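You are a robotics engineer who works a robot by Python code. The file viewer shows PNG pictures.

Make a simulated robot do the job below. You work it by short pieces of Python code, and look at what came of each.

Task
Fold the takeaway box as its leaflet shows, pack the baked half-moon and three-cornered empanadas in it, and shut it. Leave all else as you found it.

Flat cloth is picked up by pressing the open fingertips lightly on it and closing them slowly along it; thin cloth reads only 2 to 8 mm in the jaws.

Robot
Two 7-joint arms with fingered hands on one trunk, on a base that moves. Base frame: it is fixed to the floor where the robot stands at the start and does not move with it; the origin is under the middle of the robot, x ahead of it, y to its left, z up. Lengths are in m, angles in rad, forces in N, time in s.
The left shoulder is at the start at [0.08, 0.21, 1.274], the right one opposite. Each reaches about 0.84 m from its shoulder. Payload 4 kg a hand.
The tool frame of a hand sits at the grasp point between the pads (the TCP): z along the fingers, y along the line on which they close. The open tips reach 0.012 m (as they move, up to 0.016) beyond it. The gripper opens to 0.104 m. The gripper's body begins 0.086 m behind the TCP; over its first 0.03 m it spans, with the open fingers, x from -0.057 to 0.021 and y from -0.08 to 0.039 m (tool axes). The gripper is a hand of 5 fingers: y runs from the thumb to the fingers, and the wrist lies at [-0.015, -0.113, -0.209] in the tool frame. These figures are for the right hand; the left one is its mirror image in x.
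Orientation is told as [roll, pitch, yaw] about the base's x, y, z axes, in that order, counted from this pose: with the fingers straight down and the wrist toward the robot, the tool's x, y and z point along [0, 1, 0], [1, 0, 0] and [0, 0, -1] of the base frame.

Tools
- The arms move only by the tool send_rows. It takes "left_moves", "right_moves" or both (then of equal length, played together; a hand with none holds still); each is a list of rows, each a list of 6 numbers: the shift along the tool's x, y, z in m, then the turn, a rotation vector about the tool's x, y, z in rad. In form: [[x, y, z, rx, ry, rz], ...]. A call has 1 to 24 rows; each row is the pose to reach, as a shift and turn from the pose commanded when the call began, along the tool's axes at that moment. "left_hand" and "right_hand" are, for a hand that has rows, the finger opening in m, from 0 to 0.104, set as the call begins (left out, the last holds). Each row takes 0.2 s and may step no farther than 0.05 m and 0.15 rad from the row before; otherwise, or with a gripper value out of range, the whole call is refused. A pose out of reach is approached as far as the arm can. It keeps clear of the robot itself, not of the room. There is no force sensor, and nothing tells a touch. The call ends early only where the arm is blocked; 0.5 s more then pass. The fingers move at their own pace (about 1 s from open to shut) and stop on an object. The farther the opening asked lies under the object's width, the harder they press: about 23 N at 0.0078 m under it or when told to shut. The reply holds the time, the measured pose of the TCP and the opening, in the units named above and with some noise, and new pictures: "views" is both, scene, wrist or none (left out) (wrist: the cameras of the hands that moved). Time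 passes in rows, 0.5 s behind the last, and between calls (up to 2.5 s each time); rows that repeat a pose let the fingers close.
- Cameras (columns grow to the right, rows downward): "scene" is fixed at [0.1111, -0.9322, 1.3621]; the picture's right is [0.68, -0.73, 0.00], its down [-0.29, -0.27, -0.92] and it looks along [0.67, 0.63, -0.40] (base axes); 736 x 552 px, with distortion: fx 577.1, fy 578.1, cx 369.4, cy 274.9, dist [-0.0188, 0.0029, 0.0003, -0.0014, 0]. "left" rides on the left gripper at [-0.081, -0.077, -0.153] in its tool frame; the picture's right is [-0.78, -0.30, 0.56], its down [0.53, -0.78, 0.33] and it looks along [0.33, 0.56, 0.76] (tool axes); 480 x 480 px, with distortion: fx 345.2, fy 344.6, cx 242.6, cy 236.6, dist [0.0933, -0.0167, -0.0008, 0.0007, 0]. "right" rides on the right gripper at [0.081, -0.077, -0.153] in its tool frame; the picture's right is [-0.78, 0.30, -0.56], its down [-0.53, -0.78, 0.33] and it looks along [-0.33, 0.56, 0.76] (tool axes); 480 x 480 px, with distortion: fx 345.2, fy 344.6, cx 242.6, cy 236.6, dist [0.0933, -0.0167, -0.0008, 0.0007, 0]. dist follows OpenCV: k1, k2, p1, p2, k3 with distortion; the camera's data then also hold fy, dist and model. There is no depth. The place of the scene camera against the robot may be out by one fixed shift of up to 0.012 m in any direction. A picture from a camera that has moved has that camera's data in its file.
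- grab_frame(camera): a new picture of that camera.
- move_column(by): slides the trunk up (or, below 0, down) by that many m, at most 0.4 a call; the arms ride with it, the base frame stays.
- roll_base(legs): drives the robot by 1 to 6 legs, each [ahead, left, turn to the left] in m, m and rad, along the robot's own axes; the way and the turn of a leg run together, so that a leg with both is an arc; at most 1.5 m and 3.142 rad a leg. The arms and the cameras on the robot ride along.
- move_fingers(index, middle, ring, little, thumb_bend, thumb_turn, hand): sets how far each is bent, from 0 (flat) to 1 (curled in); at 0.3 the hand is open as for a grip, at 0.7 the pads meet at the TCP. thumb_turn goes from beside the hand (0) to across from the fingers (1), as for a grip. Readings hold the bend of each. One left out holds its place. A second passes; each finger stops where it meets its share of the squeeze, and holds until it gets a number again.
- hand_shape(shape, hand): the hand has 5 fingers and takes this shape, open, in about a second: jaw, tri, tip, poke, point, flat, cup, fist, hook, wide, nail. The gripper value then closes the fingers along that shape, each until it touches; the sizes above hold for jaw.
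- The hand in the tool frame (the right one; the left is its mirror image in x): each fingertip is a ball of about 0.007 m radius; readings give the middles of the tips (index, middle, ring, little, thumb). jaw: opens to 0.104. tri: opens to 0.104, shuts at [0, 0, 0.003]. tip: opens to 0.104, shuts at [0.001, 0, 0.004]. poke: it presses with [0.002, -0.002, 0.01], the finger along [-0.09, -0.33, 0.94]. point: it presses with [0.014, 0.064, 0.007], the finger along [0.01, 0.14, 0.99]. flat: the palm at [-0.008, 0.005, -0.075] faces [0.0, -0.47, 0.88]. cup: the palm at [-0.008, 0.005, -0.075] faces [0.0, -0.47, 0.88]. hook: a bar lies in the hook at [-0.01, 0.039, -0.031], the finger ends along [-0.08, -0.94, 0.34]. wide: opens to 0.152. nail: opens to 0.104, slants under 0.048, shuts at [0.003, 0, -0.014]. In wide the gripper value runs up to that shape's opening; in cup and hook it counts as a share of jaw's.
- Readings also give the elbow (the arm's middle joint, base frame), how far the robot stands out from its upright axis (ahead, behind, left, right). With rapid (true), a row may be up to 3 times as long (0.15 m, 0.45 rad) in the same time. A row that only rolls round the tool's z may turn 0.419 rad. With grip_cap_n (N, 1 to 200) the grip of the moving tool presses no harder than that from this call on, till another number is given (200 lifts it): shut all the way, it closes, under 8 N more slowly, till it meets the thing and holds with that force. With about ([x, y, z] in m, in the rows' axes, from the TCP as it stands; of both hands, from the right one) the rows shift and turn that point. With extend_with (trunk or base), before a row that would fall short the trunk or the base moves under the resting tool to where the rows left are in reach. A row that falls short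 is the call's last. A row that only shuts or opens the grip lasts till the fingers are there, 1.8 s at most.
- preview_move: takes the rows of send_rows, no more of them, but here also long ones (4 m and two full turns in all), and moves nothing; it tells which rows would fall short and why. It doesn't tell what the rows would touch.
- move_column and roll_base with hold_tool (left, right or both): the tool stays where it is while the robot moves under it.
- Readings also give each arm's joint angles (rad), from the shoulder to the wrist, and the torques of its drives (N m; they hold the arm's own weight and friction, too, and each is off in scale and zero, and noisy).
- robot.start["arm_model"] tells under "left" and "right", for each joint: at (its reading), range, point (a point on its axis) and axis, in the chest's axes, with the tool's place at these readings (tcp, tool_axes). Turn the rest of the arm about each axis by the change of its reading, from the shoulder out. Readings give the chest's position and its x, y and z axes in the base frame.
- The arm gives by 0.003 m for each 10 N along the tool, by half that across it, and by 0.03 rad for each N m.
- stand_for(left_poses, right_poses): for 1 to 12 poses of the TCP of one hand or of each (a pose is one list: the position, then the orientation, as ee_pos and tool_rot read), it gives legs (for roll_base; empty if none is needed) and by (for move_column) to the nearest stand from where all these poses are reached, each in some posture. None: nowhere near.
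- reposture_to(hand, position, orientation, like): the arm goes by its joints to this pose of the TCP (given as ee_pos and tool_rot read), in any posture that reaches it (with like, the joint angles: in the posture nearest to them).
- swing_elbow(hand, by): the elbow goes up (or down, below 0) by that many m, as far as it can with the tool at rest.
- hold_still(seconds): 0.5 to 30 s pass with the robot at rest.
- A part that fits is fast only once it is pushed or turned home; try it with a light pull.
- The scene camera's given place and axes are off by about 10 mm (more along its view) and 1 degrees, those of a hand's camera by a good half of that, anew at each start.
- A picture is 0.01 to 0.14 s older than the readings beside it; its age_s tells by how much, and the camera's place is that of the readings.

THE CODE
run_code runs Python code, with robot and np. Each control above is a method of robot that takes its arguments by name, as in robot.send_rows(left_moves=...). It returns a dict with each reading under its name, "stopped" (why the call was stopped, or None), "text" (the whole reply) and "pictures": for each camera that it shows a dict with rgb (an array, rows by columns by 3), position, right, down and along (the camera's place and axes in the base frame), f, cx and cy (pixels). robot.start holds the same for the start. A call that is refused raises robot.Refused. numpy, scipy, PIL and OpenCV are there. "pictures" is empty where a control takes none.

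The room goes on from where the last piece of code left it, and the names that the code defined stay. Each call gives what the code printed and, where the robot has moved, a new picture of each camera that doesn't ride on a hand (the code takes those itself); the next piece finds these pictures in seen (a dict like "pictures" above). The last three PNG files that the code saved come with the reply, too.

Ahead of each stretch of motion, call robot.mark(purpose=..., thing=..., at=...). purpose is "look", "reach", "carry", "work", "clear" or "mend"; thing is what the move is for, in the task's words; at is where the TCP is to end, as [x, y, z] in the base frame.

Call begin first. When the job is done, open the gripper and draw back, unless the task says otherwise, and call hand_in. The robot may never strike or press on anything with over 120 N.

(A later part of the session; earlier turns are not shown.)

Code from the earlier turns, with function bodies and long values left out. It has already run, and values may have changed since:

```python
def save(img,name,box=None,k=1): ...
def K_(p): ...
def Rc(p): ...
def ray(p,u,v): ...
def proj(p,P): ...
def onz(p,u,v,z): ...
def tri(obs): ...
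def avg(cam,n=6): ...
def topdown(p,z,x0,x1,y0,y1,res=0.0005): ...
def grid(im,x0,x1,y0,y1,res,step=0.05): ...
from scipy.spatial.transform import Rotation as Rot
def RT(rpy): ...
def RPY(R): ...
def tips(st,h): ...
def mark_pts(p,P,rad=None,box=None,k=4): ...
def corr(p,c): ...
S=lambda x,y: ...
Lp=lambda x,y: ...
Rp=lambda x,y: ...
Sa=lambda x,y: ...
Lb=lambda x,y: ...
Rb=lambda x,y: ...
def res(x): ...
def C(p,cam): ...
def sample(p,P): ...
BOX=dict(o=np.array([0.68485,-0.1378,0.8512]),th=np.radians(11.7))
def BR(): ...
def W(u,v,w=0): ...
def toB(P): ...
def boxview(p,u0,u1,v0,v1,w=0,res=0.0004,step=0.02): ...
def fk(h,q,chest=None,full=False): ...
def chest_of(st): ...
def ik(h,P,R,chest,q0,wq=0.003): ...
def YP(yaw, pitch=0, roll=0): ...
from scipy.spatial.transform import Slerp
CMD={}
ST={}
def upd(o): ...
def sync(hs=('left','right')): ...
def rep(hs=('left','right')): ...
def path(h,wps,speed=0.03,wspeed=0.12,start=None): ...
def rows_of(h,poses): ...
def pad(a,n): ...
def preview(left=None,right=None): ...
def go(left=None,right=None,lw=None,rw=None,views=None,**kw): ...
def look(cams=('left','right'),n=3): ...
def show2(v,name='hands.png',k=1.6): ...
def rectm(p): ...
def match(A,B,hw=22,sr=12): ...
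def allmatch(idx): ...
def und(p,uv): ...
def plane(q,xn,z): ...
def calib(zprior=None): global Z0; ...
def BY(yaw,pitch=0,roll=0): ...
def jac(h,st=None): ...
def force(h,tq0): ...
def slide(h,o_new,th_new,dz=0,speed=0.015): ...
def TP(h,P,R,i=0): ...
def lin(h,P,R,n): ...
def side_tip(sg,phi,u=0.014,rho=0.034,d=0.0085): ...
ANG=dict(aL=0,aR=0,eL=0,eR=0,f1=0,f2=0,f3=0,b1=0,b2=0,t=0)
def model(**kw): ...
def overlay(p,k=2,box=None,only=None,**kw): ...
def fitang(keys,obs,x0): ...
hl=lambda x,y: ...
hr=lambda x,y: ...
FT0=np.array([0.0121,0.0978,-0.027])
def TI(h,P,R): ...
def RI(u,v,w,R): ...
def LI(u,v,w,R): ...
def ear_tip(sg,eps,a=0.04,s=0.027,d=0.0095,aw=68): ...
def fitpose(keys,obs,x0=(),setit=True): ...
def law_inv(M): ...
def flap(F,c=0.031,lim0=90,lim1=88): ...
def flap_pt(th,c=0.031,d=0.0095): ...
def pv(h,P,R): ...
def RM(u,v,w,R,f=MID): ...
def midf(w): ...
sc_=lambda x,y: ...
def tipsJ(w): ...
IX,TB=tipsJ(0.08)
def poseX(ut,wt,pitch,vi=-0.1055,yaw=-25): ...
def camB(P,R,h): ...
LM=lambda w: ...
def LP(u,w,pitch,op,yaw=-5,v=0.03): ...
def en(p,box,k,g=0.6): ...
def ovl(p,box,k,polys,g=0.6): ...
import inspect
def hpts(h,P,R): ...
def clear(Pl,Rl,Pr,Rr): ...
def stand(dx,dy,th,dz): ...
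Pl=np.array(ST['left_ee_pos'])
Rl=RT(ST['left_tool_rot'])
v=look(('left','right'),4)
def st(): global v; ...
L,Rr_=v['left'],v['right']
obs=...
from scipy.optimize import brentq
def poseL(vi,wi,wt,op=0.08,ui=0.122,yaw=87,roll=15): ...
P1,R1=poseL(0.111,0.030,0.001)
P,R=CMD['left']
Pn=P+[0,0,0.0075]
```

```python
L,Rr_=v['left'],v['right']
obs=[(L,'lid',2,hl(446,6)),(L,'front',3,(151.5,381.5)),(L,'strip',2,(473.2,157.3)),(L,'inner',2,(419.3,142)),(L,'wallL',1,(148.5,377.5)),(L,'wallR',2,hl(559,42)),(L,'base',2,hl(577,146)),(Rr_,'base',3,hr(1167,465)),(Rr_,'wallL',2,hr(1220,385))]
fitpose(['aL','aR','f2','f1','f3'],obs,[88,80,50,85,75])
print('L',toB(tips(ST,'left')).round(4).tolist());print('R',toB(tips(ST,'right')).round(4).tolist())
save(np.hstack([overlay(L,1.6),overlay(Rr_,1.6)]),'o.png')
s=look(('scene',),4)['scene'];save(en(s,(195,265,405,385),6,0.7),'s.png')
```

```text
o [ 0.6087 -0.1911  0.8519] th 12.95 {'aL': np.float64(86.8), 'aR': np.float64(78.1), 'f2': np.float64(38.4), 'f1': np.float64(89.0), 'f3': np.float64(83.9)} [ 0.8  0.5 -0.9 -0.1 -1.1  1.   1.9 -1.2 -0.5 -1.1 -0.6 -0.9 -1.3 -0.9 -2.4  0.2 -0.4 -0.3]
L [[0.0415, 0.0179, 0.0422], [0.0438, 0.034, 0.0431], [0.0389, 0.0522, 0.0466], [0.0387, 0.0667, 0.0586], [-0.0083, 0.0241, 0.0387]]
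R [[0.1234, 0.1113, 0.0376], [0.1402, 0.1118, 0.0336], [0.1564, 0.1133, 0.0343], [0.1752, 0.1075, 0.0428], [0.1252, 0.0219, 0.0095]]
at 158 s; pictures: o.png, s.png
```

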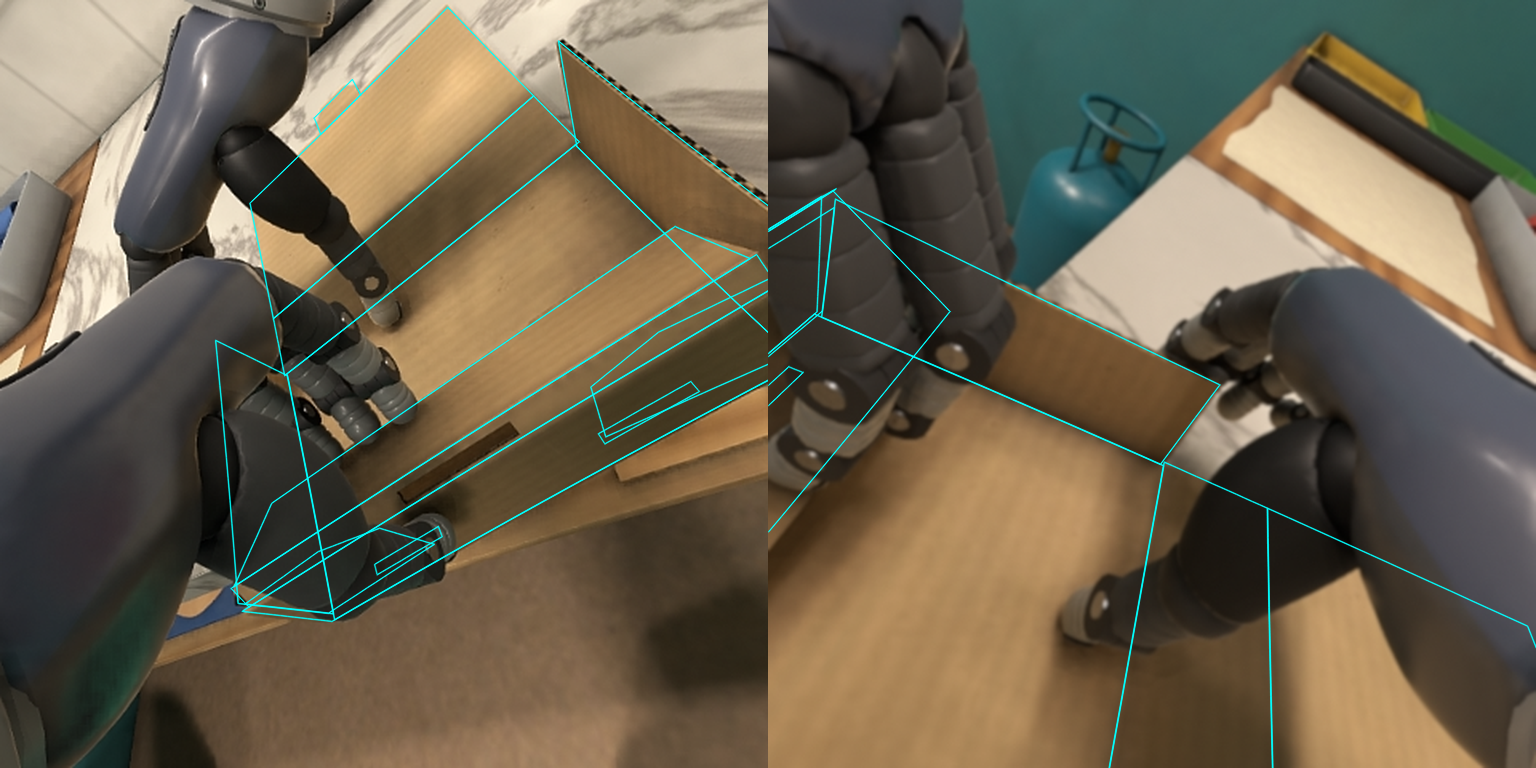

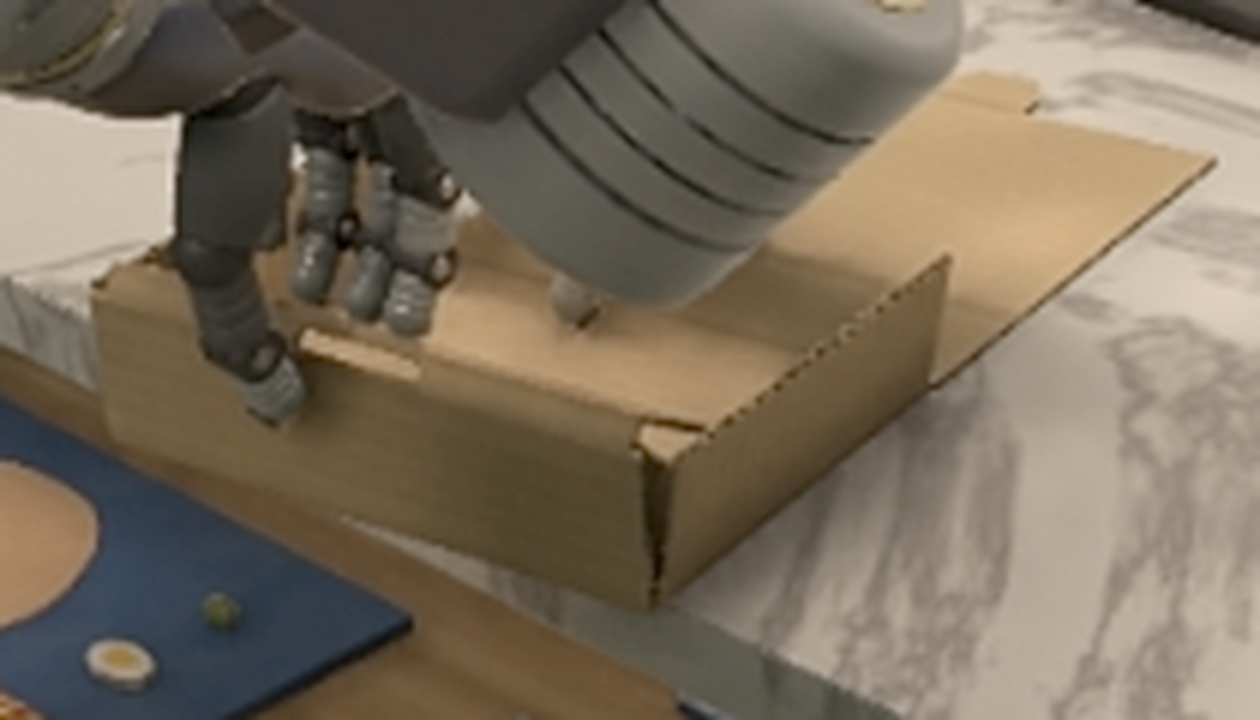

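```python
print(TI,LI,RI)
du=BR()@np.array([0.045,0,0])
PL,RL=CMD['left'];P0,R0_=CMD['right']
Ph,Rh=poseX(0.040,0.085,8,vi=-0.126);Ph=Ph+du
Rm=Slerp([0,1],Rot.from_matrix([R0_,Rh]))(0.4).as_matrix()
rp=path('right',[(P0+BR()@np.array([0.008,0.008,0.035]),R0_,0.02),(P0+BR()@np.array([0.025,0.0,0.075]),Slerp([0,1],Rot.from_matrix([R0_,Rh]))(0.1).as_matrix()),(W(0.175,-0.02,0.11),Rm),(Ph,Rh)],wspeed=0.135)
lp=[(PL,RL)]*7+path('left',[(PL+du,RL,0.007)])
n=max(len(rp),len(lp));lpp=pad(lp,n);print(n,min(clear(a[0]+[0,0,0.008],a[1],*b) for a,b in zip(lpp,pad(rp,n))))
preview(left=lp,right=rp)
```

```text
<function TI at 0x7f6698146ac0> <function LI at 0x7f6698179ee0> <function RI at 0x7f6698146b60>
17 (np.float64(0.055), 4, 0)
left 14 every row is in reach
left fingertips at the last pose, as now bent (base frame): [[0.69, -0.156, 0.896], [0.688, -0.139, 0.896], [0.68, -0.123, 0.899], [0.676, -0.109, 0.911], [0.64, -0.16, 0.892]]
right 17 every row is in reach
right fingertips at the last pose, as now bent (base frame): [[0.803, -0.274, 0.923], [0.8, -0.291, 0.923], [0.798, -0.307, 0.927], [0.796, -0.323, 0.941], [0.71, -0.26, 0.936]]
at 158 s; pictures: scene
```

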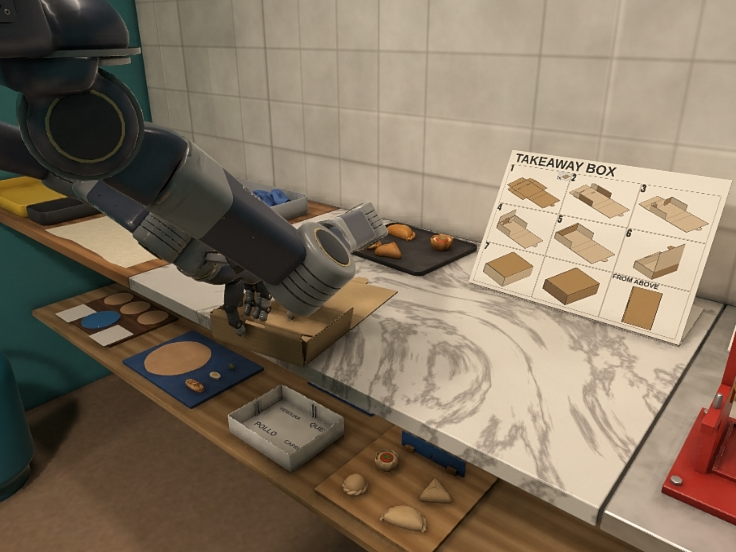

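```python
robot.mark(purpose='work',thing='box front wall',at=[float(x) for x in PL+du])
o=go(left=lp,right=rp,lw=0.032);rep()
BOX['o']=BOX['o']+du*0.95
v=look(('left','right'),4);save(np.hstack([overlay(v['left'],1.6),overlay(v['right'],1.6)]),'o.png');show2(v)
```

```text
left pos [ 0.6652 -0.1538  0.8965] box [0.0634 0.0237 0.0446] err mm [4.  2.3 8.3] rot err [ 0.006 -0.024  0.009] w 0.0296 
   bend [0.57, 0.57, 0.61, 0.61, 0.6, 1.0] q [-0.197, 1.112, -1.709, 1.407, 0.382, -1.449, 1.73] tq [-0.59, 11.99, 4.38, 1.97, -0.79, 0.0, 0.03]
right pos [ 0.7569 -0.2696  0.933 ] box [ 0.1268 -0.1097  0.0811] err mm [-1.1  2.2  0.2] rot err [ 0.    -0.008  0.003] w 0.0776 
   bend [0.39, 0.39, 0.39, 0.4, 0.41, 0.99] q [1.082, 0.855, -1.442, 1.777, 0.435, -1.529, 1.004] tq [-0.37, 9.77, 4.24, 4.07, -0.72, 0.53, -0.07]
at 163 s; pictures: scene, o.png, hands.png
```

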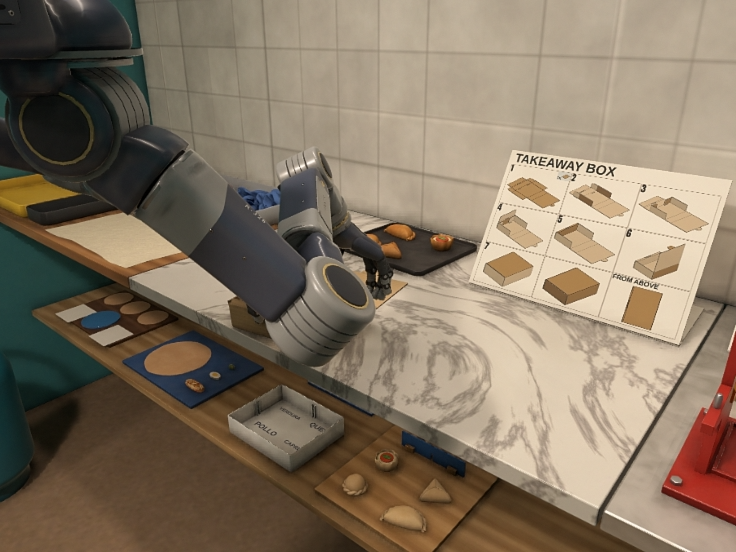

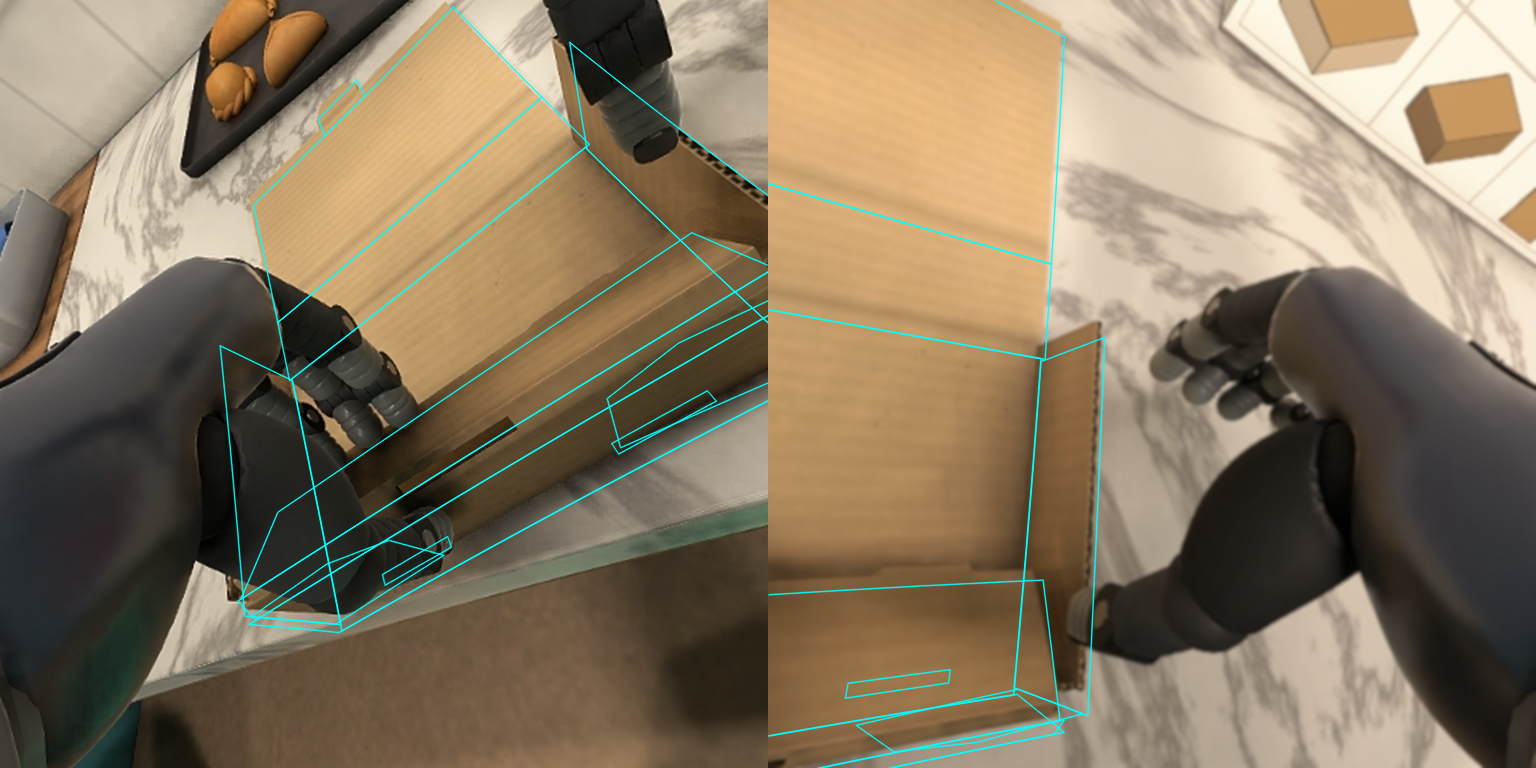

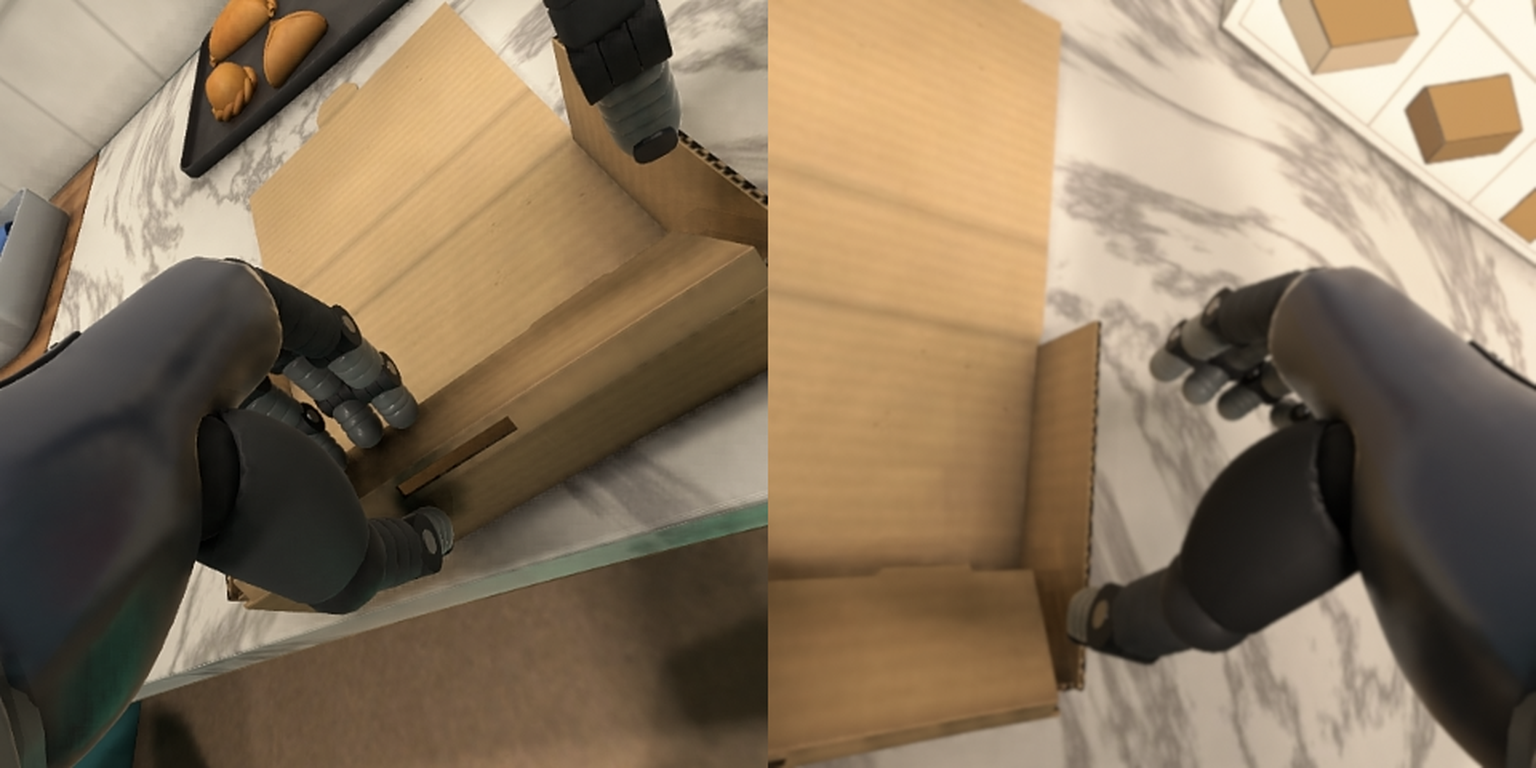

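```python
L,Rr_=v['left'],v['right']
save(np.hstack([en(L,(120,330,200,400),9,0.5),en(Rr_,(150,390,230,460),9,0.6)]),'c.png')
obs=[(L,'lid',2,hl(446,3)),(L,'lid',3,hl(249,201)),(L,'front',3,hl(247,608)),(L,'strip',2,hl(755,247)),(L,'inner',2,hl(666,232)),(L,'wallL',1,hl(231,599)),(L,'wallR',2,hl(555,39)),(L,'base',2,hl(572,141)),
 (Rr_,'base',2,hr(1039,346)),(Rr_,'wallR',2,hr(1099,323)),(Rr_,'wallR',1,hr(1082,688)),(Rr_,'lid',2,hr(1060,23)),(Rr_,'inner',2,hr(1033,572)),(Rr_,'strip',2,hr(1057,706))]
fitpose(['aL','aR','f2','f1','f3'],obs,[82,80,40,88,85])
print('L',toB(tips(ST,'left')).round(4).tolist());print('R',toB(tips(ST,'right')).round(4).tolist())
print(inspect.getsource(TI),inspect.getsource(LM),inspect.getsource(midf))
print(model()['inner'].round(4))
```

```text
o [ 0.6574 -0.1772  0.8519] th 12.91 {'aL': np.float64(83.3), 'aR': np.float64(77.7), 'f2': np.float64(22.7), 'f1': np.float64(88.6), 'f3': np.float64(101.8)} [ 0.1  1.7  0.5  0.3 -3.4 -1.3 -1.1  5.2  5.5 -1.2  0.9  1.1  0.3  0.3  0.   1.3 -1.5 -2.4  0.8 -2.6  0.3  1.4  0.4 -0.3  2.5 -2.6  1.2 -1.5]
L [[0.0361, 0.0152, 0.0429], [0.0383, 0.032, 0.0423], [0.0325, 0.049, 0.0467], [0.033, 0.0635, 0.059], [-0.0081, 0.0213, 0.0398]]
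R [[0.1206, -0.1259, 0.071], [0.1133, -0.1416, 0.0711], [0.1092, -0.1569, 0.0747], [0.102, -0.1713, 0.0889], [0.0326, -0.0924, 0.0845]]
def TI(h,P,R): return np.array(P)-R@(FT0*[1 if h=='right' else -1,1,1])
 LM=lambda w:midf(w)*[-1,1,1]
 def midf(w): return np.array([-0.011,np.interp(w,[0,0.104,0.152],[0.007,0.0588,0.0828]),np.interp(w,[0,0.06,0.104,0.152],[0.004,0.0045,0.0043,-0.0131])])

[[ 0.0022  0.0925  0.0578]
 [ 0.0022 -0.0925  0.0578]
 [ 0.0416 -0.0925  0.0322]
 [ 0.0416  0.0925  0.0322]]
at 163 s; pictures: c.png
```

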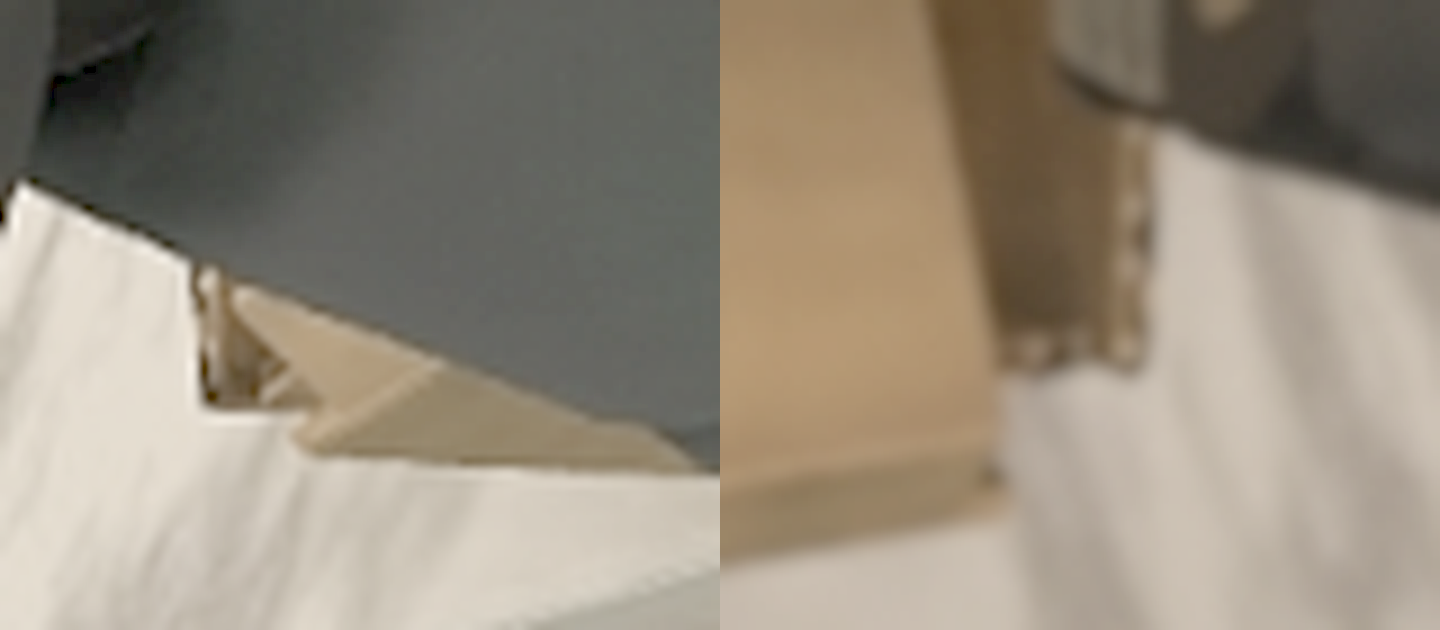

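```python
sync(['left'])
Pa,R=poseX(0.038,0.054,8,vi=-0.122);Pb,_=poseX(0.037,0.050,8,vi=-0.106);Pc,_=poseX(0.036,0.038,8,vi=-0.1035)
robot.mark(purpose='work',thing='box inner wall',at=[float(x) for x in Pc])
o=go(right=path('right',[(Pa,R,0.02),(Pb,R,0.008),(Pc,R,0.006)]));rep()
st()
print(FT0)
```

```text
left pos [ 0.6648 -0.1541  0.896 ] box [0.0123 0.0209 0.0441] err mm [-0.4 -0.3 -0.5] rot err [-0.003  0.001 -0.002] w 0.031 
   bend [0.58, 0.57, 0.59, 0.59, 0.59, 1.0] q [-0.199, 1.11, -1.709, 1.403, 0.384, -1.445, 1.728] tq [-0.2, 12.12, 4.68, 1.66, -1.0, -0.08, -0.05]
right pos [ 0.7554 -0.2475  0.8901] box [ 0.0798 -0.0904  0.0382] err mm [ 1.6 -0.5  4.3] rot err [ 0.    -0.004  0.001] w 0.0778 
   bend [0.39, 0.39, 0.39, 0.4, 0.41, 0.99] q [1.04, 0.777, -1.508, 1.693, 0.339, -1.447, 1.059] tq [-1.32, 6.99, 2.37, 3.08, 0.29, 0.09, -0.19]
L [[0.0357, 0.0149, 0.0424], [0.0372, 0.032, 0.0423], [0.0355, 0.0481, 0.0467], [0.0363, 0.0631, 0.0579], [-0.0108, 0.0222, 0.0385]]
R [[0.1247, -0.1043, 0.0273], [0.1167, -0.1198, 0.028], [0.1126, -0.1351, 0.0316], [0.1053, -0.1495, 0.0458], [0.0362, -0.0704, 0.0418]]
[ 0.0121  0.0978 -0.027 ]
at 164 s; pictures: scene, hands.png, c.png
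```

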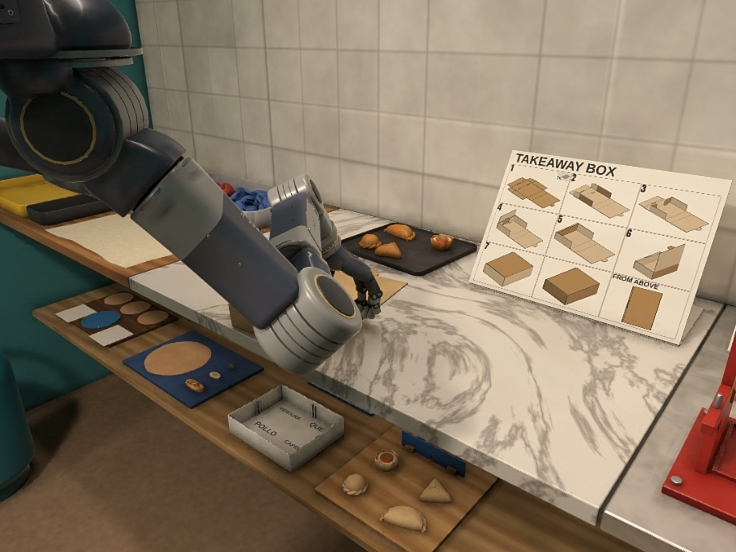

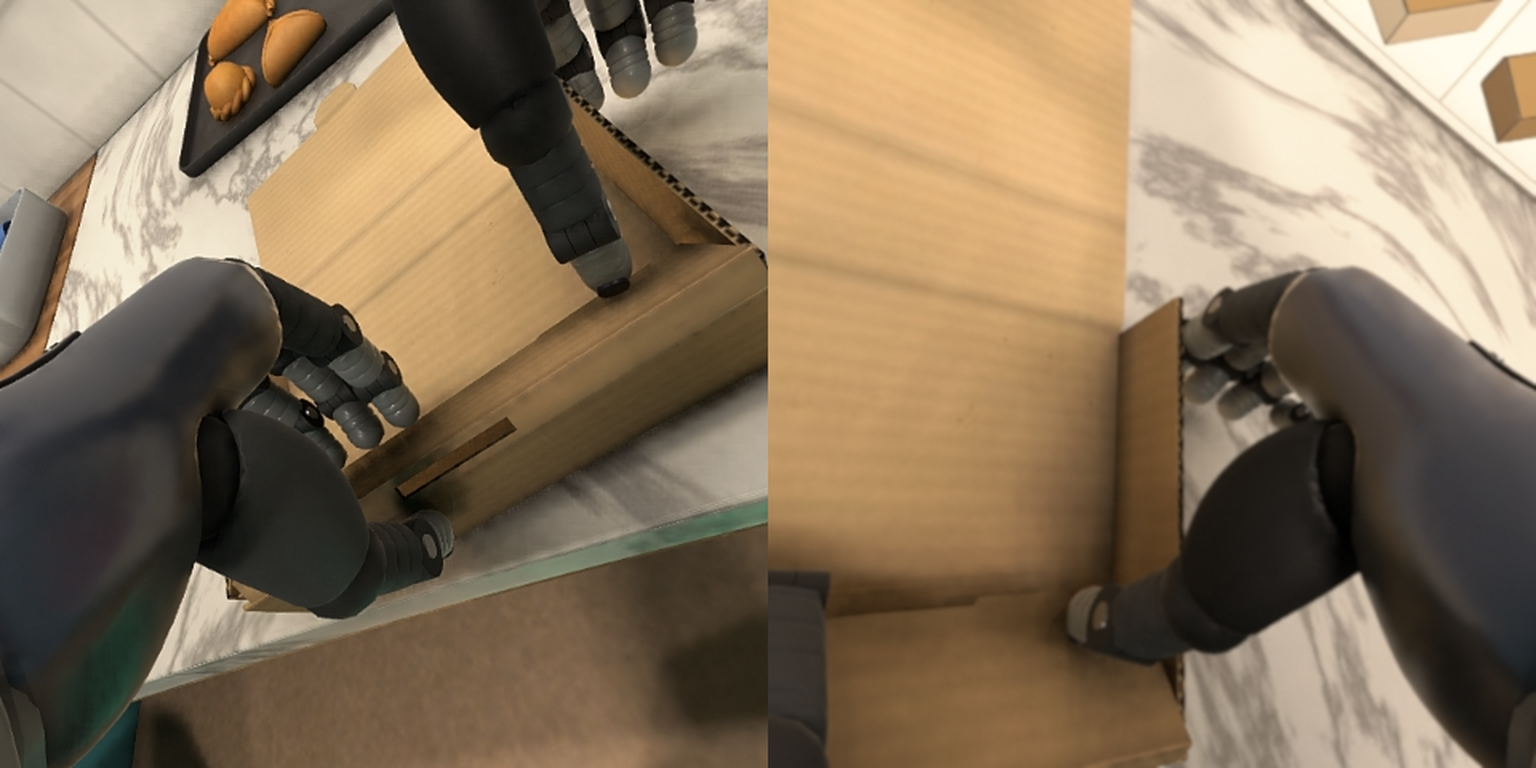

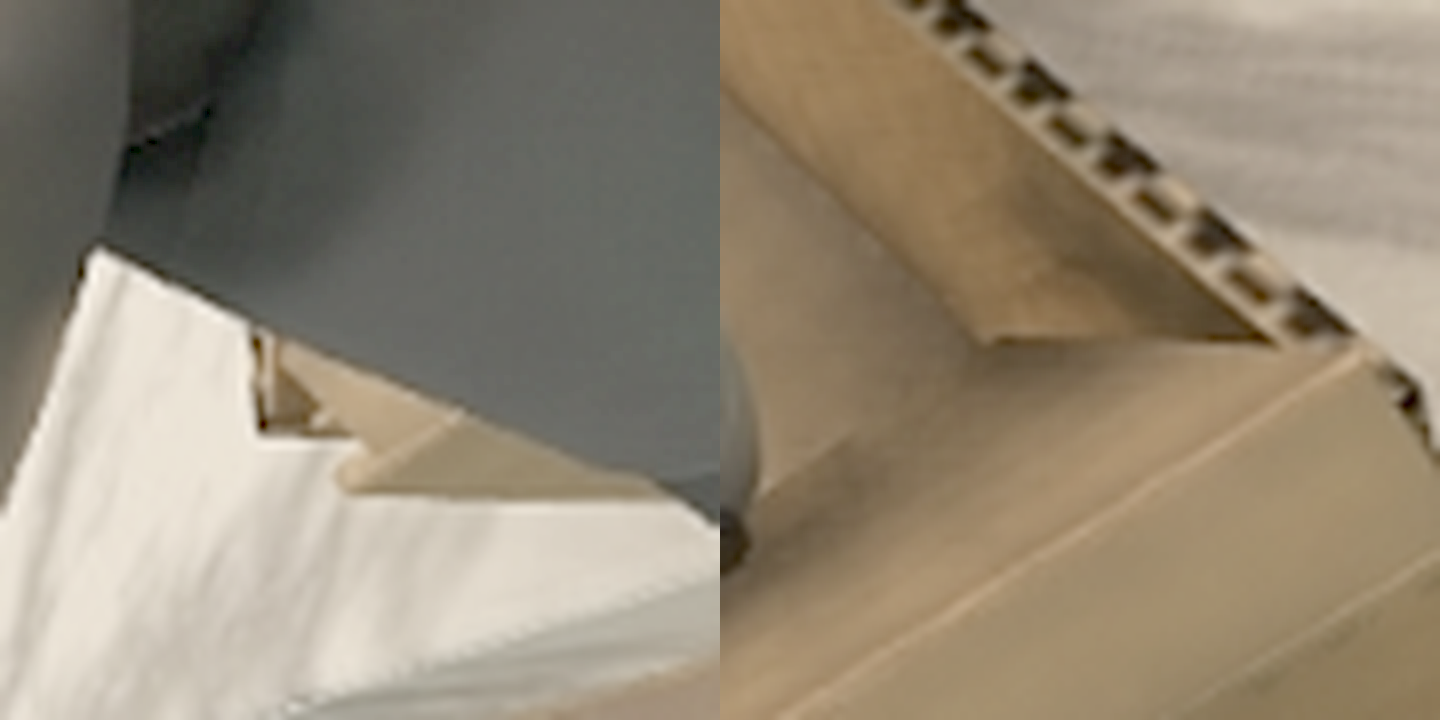

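```python
PL,RL=CMD['left'];tb=np.array(ST['left_fingertips'][4]);T0=PL+RL@tb;t0=toB(T0);print(t0)
def LT(u,vv,w,pitch,yaw=0,roll=0):
    R=BY(yaw,pitch,roll);return W(u,vv,w)-R@tb,R
wp=[LT(t0[0],0.045,t0[2]+0.002,-19),LT(t0[0],0.088,t0[2]+0.002,-19),LT(t0[0]+0.001,0.089,t0[2],-3),LT(t0[0]+0.002,0.083,t0[2]-0.001,-2)]
robot.mark(purpose='reach',thing='box inner wall and left side wall',at=[float(x) for x in wp[-1][0]])
upd(robot.move_fingers(hand='left',index=0.55,middle=0.0,ring=0.42,little=0.42));print(ST['left_bend'],ST['left_fingertips'])
lp=path('left',[wp[0]+(0.012,),wp[1]+(0.018,),wp[2],wp[3]+(0.005,)],wspeed=0.1)
print(len(lp),np.array([toB(P+R@np.array(ST['left_fingertips'][2])) for P,R in lp]).round(3))
preview(left=lp)
```

```text
[-0.0104  0.0224  0.039 ]
[0.55, 0.21, 0.42, 0.49, 0.51, 1.0] [[-0.006, 0.0263, 0.003], [0.0101, 0.0741, 0.0007], [0.0273, 0.0444, -0.0003], [0.0409, 0.0372, -0.0117], [0.0002, -0.0249, 0.0031]]
9 [[0.056 0.055 0.058]
 [0.054 0.066 0.065]
 [0.053 0.082 0.067]
 [0.053 0.104 0.067]
 [0.053 0.115 0.066]
 [0.055 0.115 0.059]
 [0.057 0.116 0.051]
 [0.059 0.115 0.046]
 [0.059 0.11  0.044]]
left 9 every row is in reach
left fingertips at the last pose, as now bent (base frame): [[0.679, -0.095, 0.892], [0.723, -0.069, 0.896], [0.689, -0.059, 0.896], [0.679, -0.047, 0.908], [0.628, -0.1, 0.891]]
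at 166 s; pictures: scene
```

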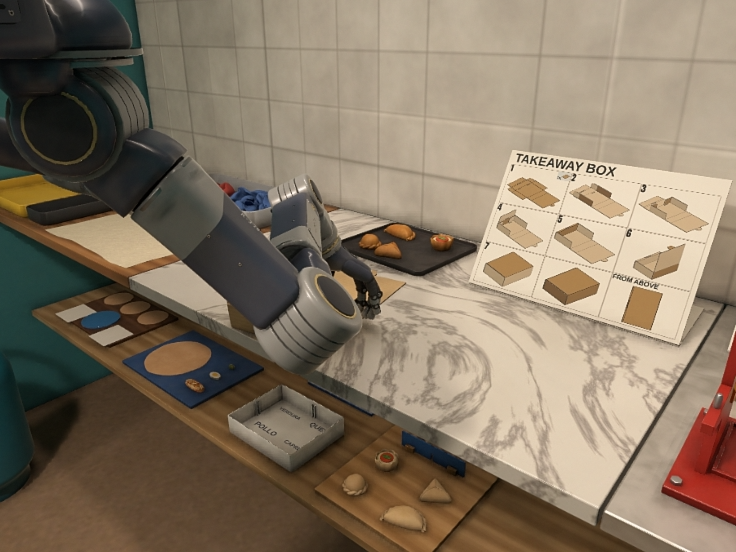

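```python
rep();st();print(tb)
```

```text
left pos [ 0.665  -0.1541  0.8961] box [0.0125 0.0208 0.0442] err mm [-0.2 -0.3 -0.4] rot err [-0.003  0.001 -0.002] w 0.0369 
   bend [0.55, 0.21, 0.42, 0.49, 0.51, 1.0] q [-0.199, 1.11, -1.709, 1.405, 0.384, -1.447, 1.728] tq [-0.43, 12.02, 4.4, 1.79, -0.98, -0.13, 0.03]
right pos [ 0.7557 -0.2465  0.8892] box [ 0.0803 -0.0895  0.0373] err mm [1.9 0.5 3.4] rot err [ 0.001 -0.003  0.002] w 0.0763 
   bend [0.4, 0.39, 0.39, 0.4, 0.41, 0.98] q [1.04, 0.778, -1.51, 1.691, 0.34, -1.447, 1.058] tq [-0.58, 6.78, 2.3, 4.01, -0.04, 0.31, -0.11]
L [[0.0388, 0.0142, 0.0437], [0.0866, 0.0292, 0.0504], [0.0573, 0.0471, 0.0486], [0.0494, 0.0609, 0.0592], [-0.012, 0.0216, 0.0388]]
R [[0.1237, -0.1032, 0.0281], [0.1172, -0.1188, 0.027], [0.1131, -0.1341, 0.0307], [0.1059, -0.1486, 0.0448], [0.0365, -0.0692, 0.0417]]
[ 0.0008 -0.0236  0.0034]
at 166 s; pictures: hands.png, c.png
```

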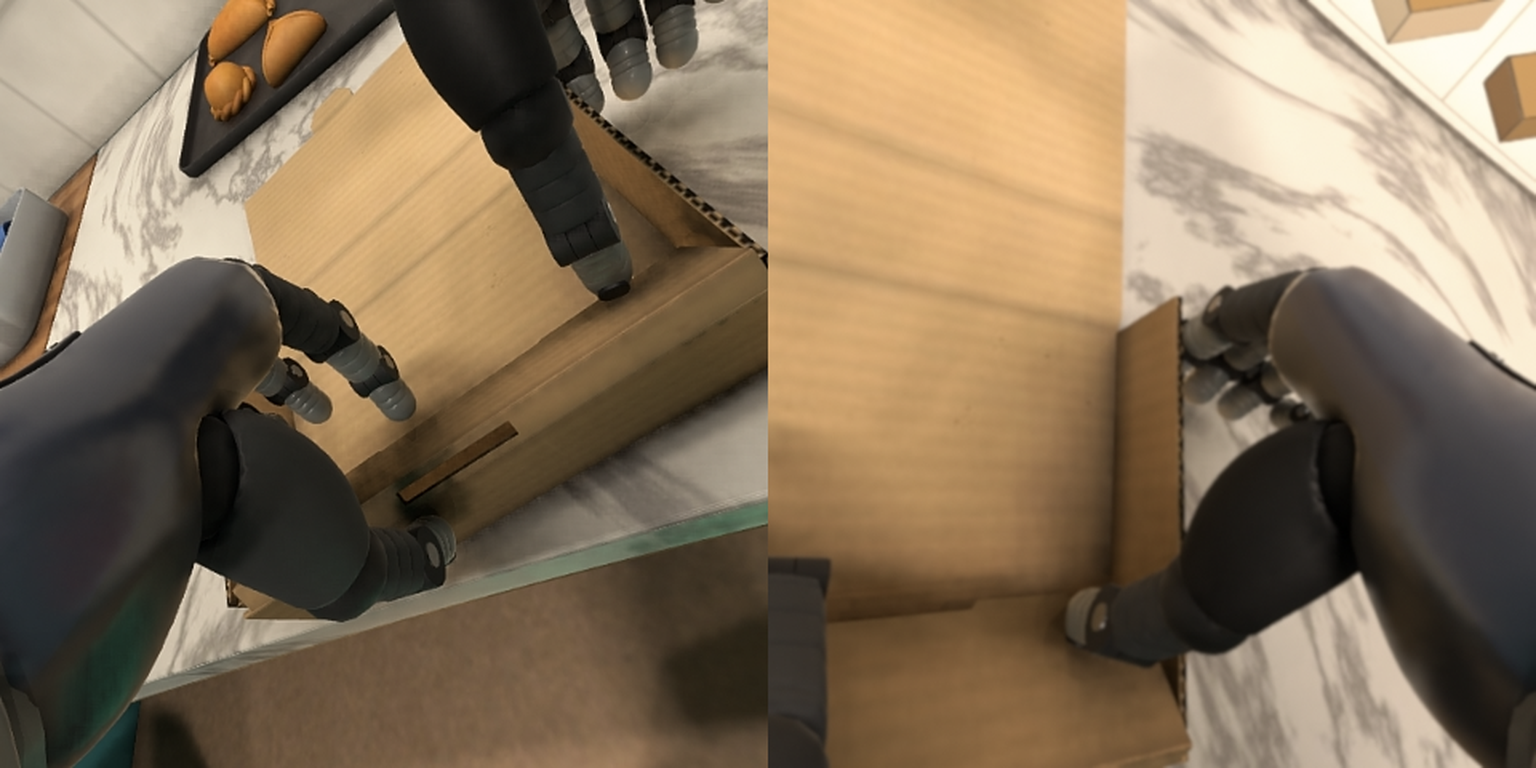

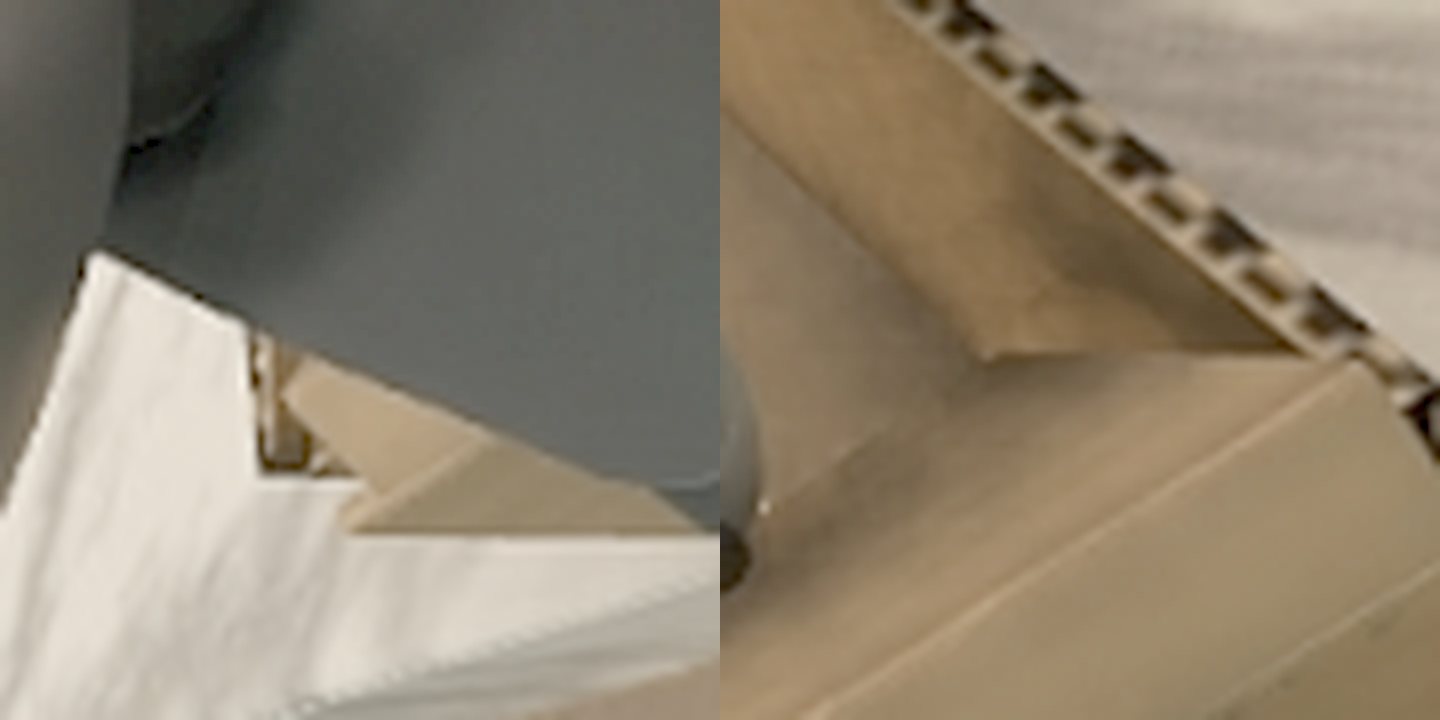

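```python
upd(robot.move_fingers(hand='left',index=0.62));print(ST['left_bend'],ST['left_fingertips'])
tb=np.array(ST['left_fingertips'][4]);t0=toB(CMD['left'][0]+CMD['left'][1]@tb);print(t0)
wp=[LT(t0[0],0.045,t0[2]+0.002,-19),LT(t0[0],0.087,t0[2]+0.002,-19),LT(t0[0]+0.001,0.088,t0[2],-3),LT(t0[0]+0.002,0.083,t0[2]-0.001,-1)]
lp=path('left',[wp[0]+(0.012,),wp[1]+(0.018,),wp[2],wp[3]+(0.005,)],wspeed=0.1)
o=go(left=lp);rep();st()
```

```text
[0.62, 0.0, 0.42, 0.43, 0.49, 1.0] [[-0.0065, 0.0177, 0.0044], [0.0097, 0.1069, -0.0185], [0.0273, 0.0444, -0.0003], [0.0421, 0.0438, -0.0137], [0.0002, -0.0249, 0.0031]]
[-0.0117  0.0218  0.0392]
left pos [ 0.6529 -0.0931  0.8939] box [0.0144 0.083  0.042 ] err mm [-0.8  0.   0.3] rot err [-0.003  0.003 -0.003] w 0.03 
   bend [0.62, 0.0, 0.42, 0.43, 0.48, 1.0] q [0.028, 1.133, -1.778, 1.559, 0.456, -1.415, 1.688] tq [-0.59, 11.14, 4.91, 2.0, -1.16, 0.12, 0.13]
right pos [ 0.7538 -0.2456  0.8871] box [ 0.0787 -0.0882  0.0352] err mm [-0.   1.4  1.3] rot err [-0.001 -0.005  0.003] w 0.0766 
   bend [0.4, 0.39, 0.39, 0.4, 0.4, 0.99] q [1.042, 0.773, -1.515, 1.693, 0.332, -1.445, 1.063] tq [-0.68, 7.65, 3.13, 4.62, -0.34, 0.21, -0.17]
L [[0.0321, 0.0764, 0.0379], [0.12, 0.0932, 0.0624], [0.0588, 0.1101, 0.0429], [0.0581, 0.125, 0.0562], [-0.0119, 0.0845, 0.0391]]
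R [[0.1228, -0.1019, 0.0259], [0.1156, -0.1175, 0.0251], [0.1115, -0.1328, 0.0287], [0.1043, -0.1472, 0.0429], [0.034, -0.0671, 0.0381]]
at 169 s; pictures: scene, hands.png, c.png
```

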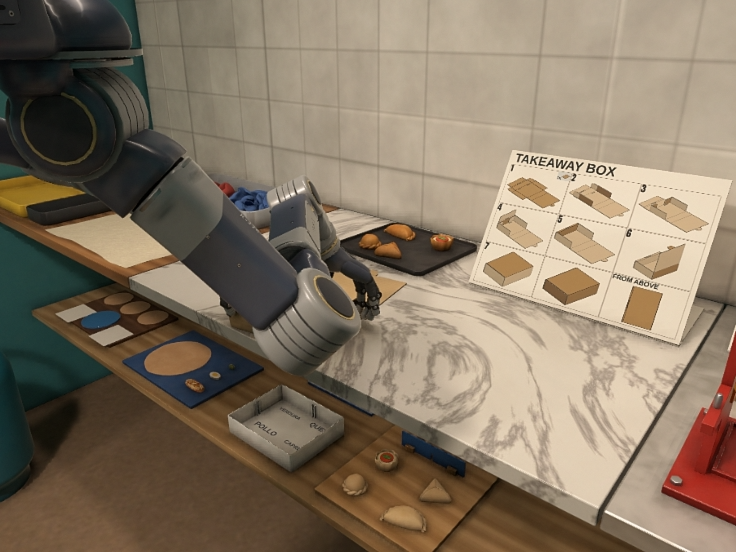

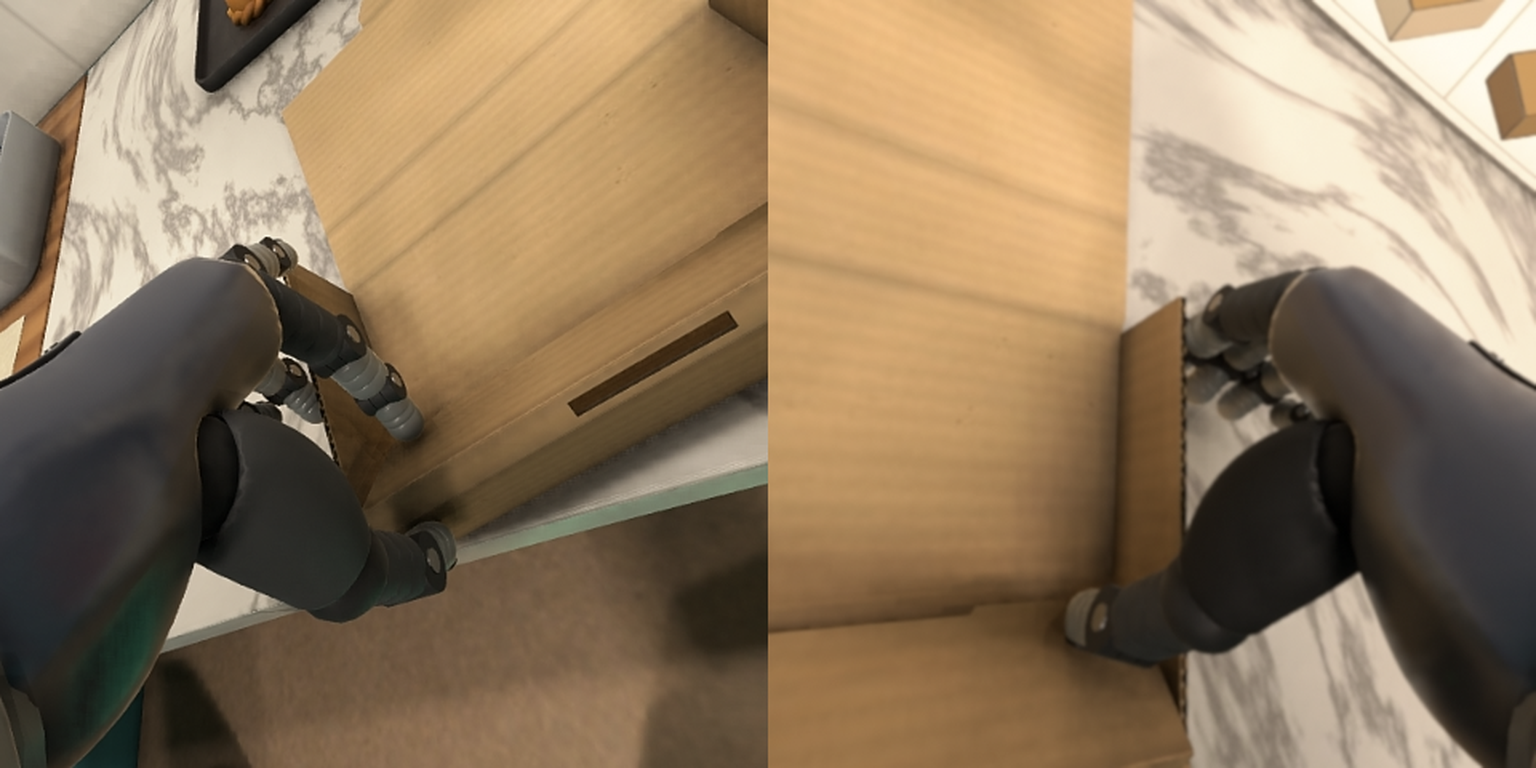

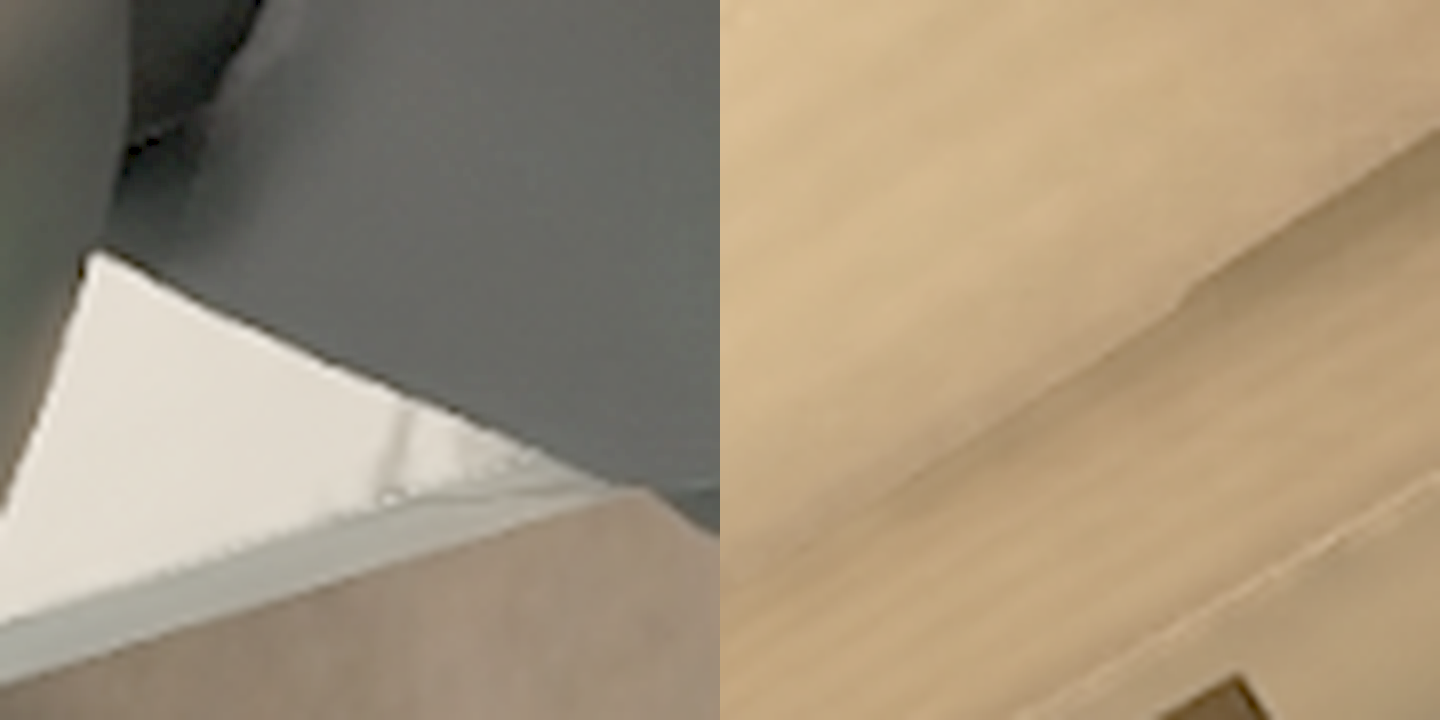

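```python
L,Rr_=v['left'],v['right']
obs=[(L,'lid',3,hl(283,112)),(L,'base',2,hl(709,6)),(L,'base',3,hl(353,296)),(L,'wallL',2,hl(284,262)),
 (Rr_,'base',2,hr(1122,333)),(Rr_,'wallR',2,hr(1183,298)),(Rr_,'strip',2,hr(1190,748))]
fitpose(['aL','aR','f2'],obs,[82,91,45])
ANG.update(f3=90)
print('L',toB(tips(ST,'left')).round(4).tolist());print('R',toB(tips(ST,'right')).round(4).tolist())
save(np.hstack([overlay(L,1.6),overlay(Rr_,1.6)]),'o.png');save(en(L,(160,200,320,360),6,0.55),'c.png')
```

```text
o [ 0.654  -0.1768  0.8519] th 12.93 {'aL': np.float64(84.3), 'aR': np.float64(91.2), 'f2': np.float64(47.2)} [-1.3  1.   0.7  0.7 -1.6 -0.1 -3.5 -3.4 -1.1  1.8 -0.4  1.6  2.  -0.8]
L [[0.0354, 0.0752, 0.0379], [0.1233, 0.0919, 0.0624], [0.0622, 0.1089, 0.0429], [0.0614, 0.1238, 0.0562], [-0.0086, 0.0833, 0.0391]]
R [[0.1261, -0.1032, 0.0259], [0.1188, -0.1188, 0.0251], [0.1147, -0.1341, 0.0287], [0.1075, -0.1485, 0.0429], [0.0373, -0.0683, 0.0381]]
at 169 s; pictures: o.png, c.png
```

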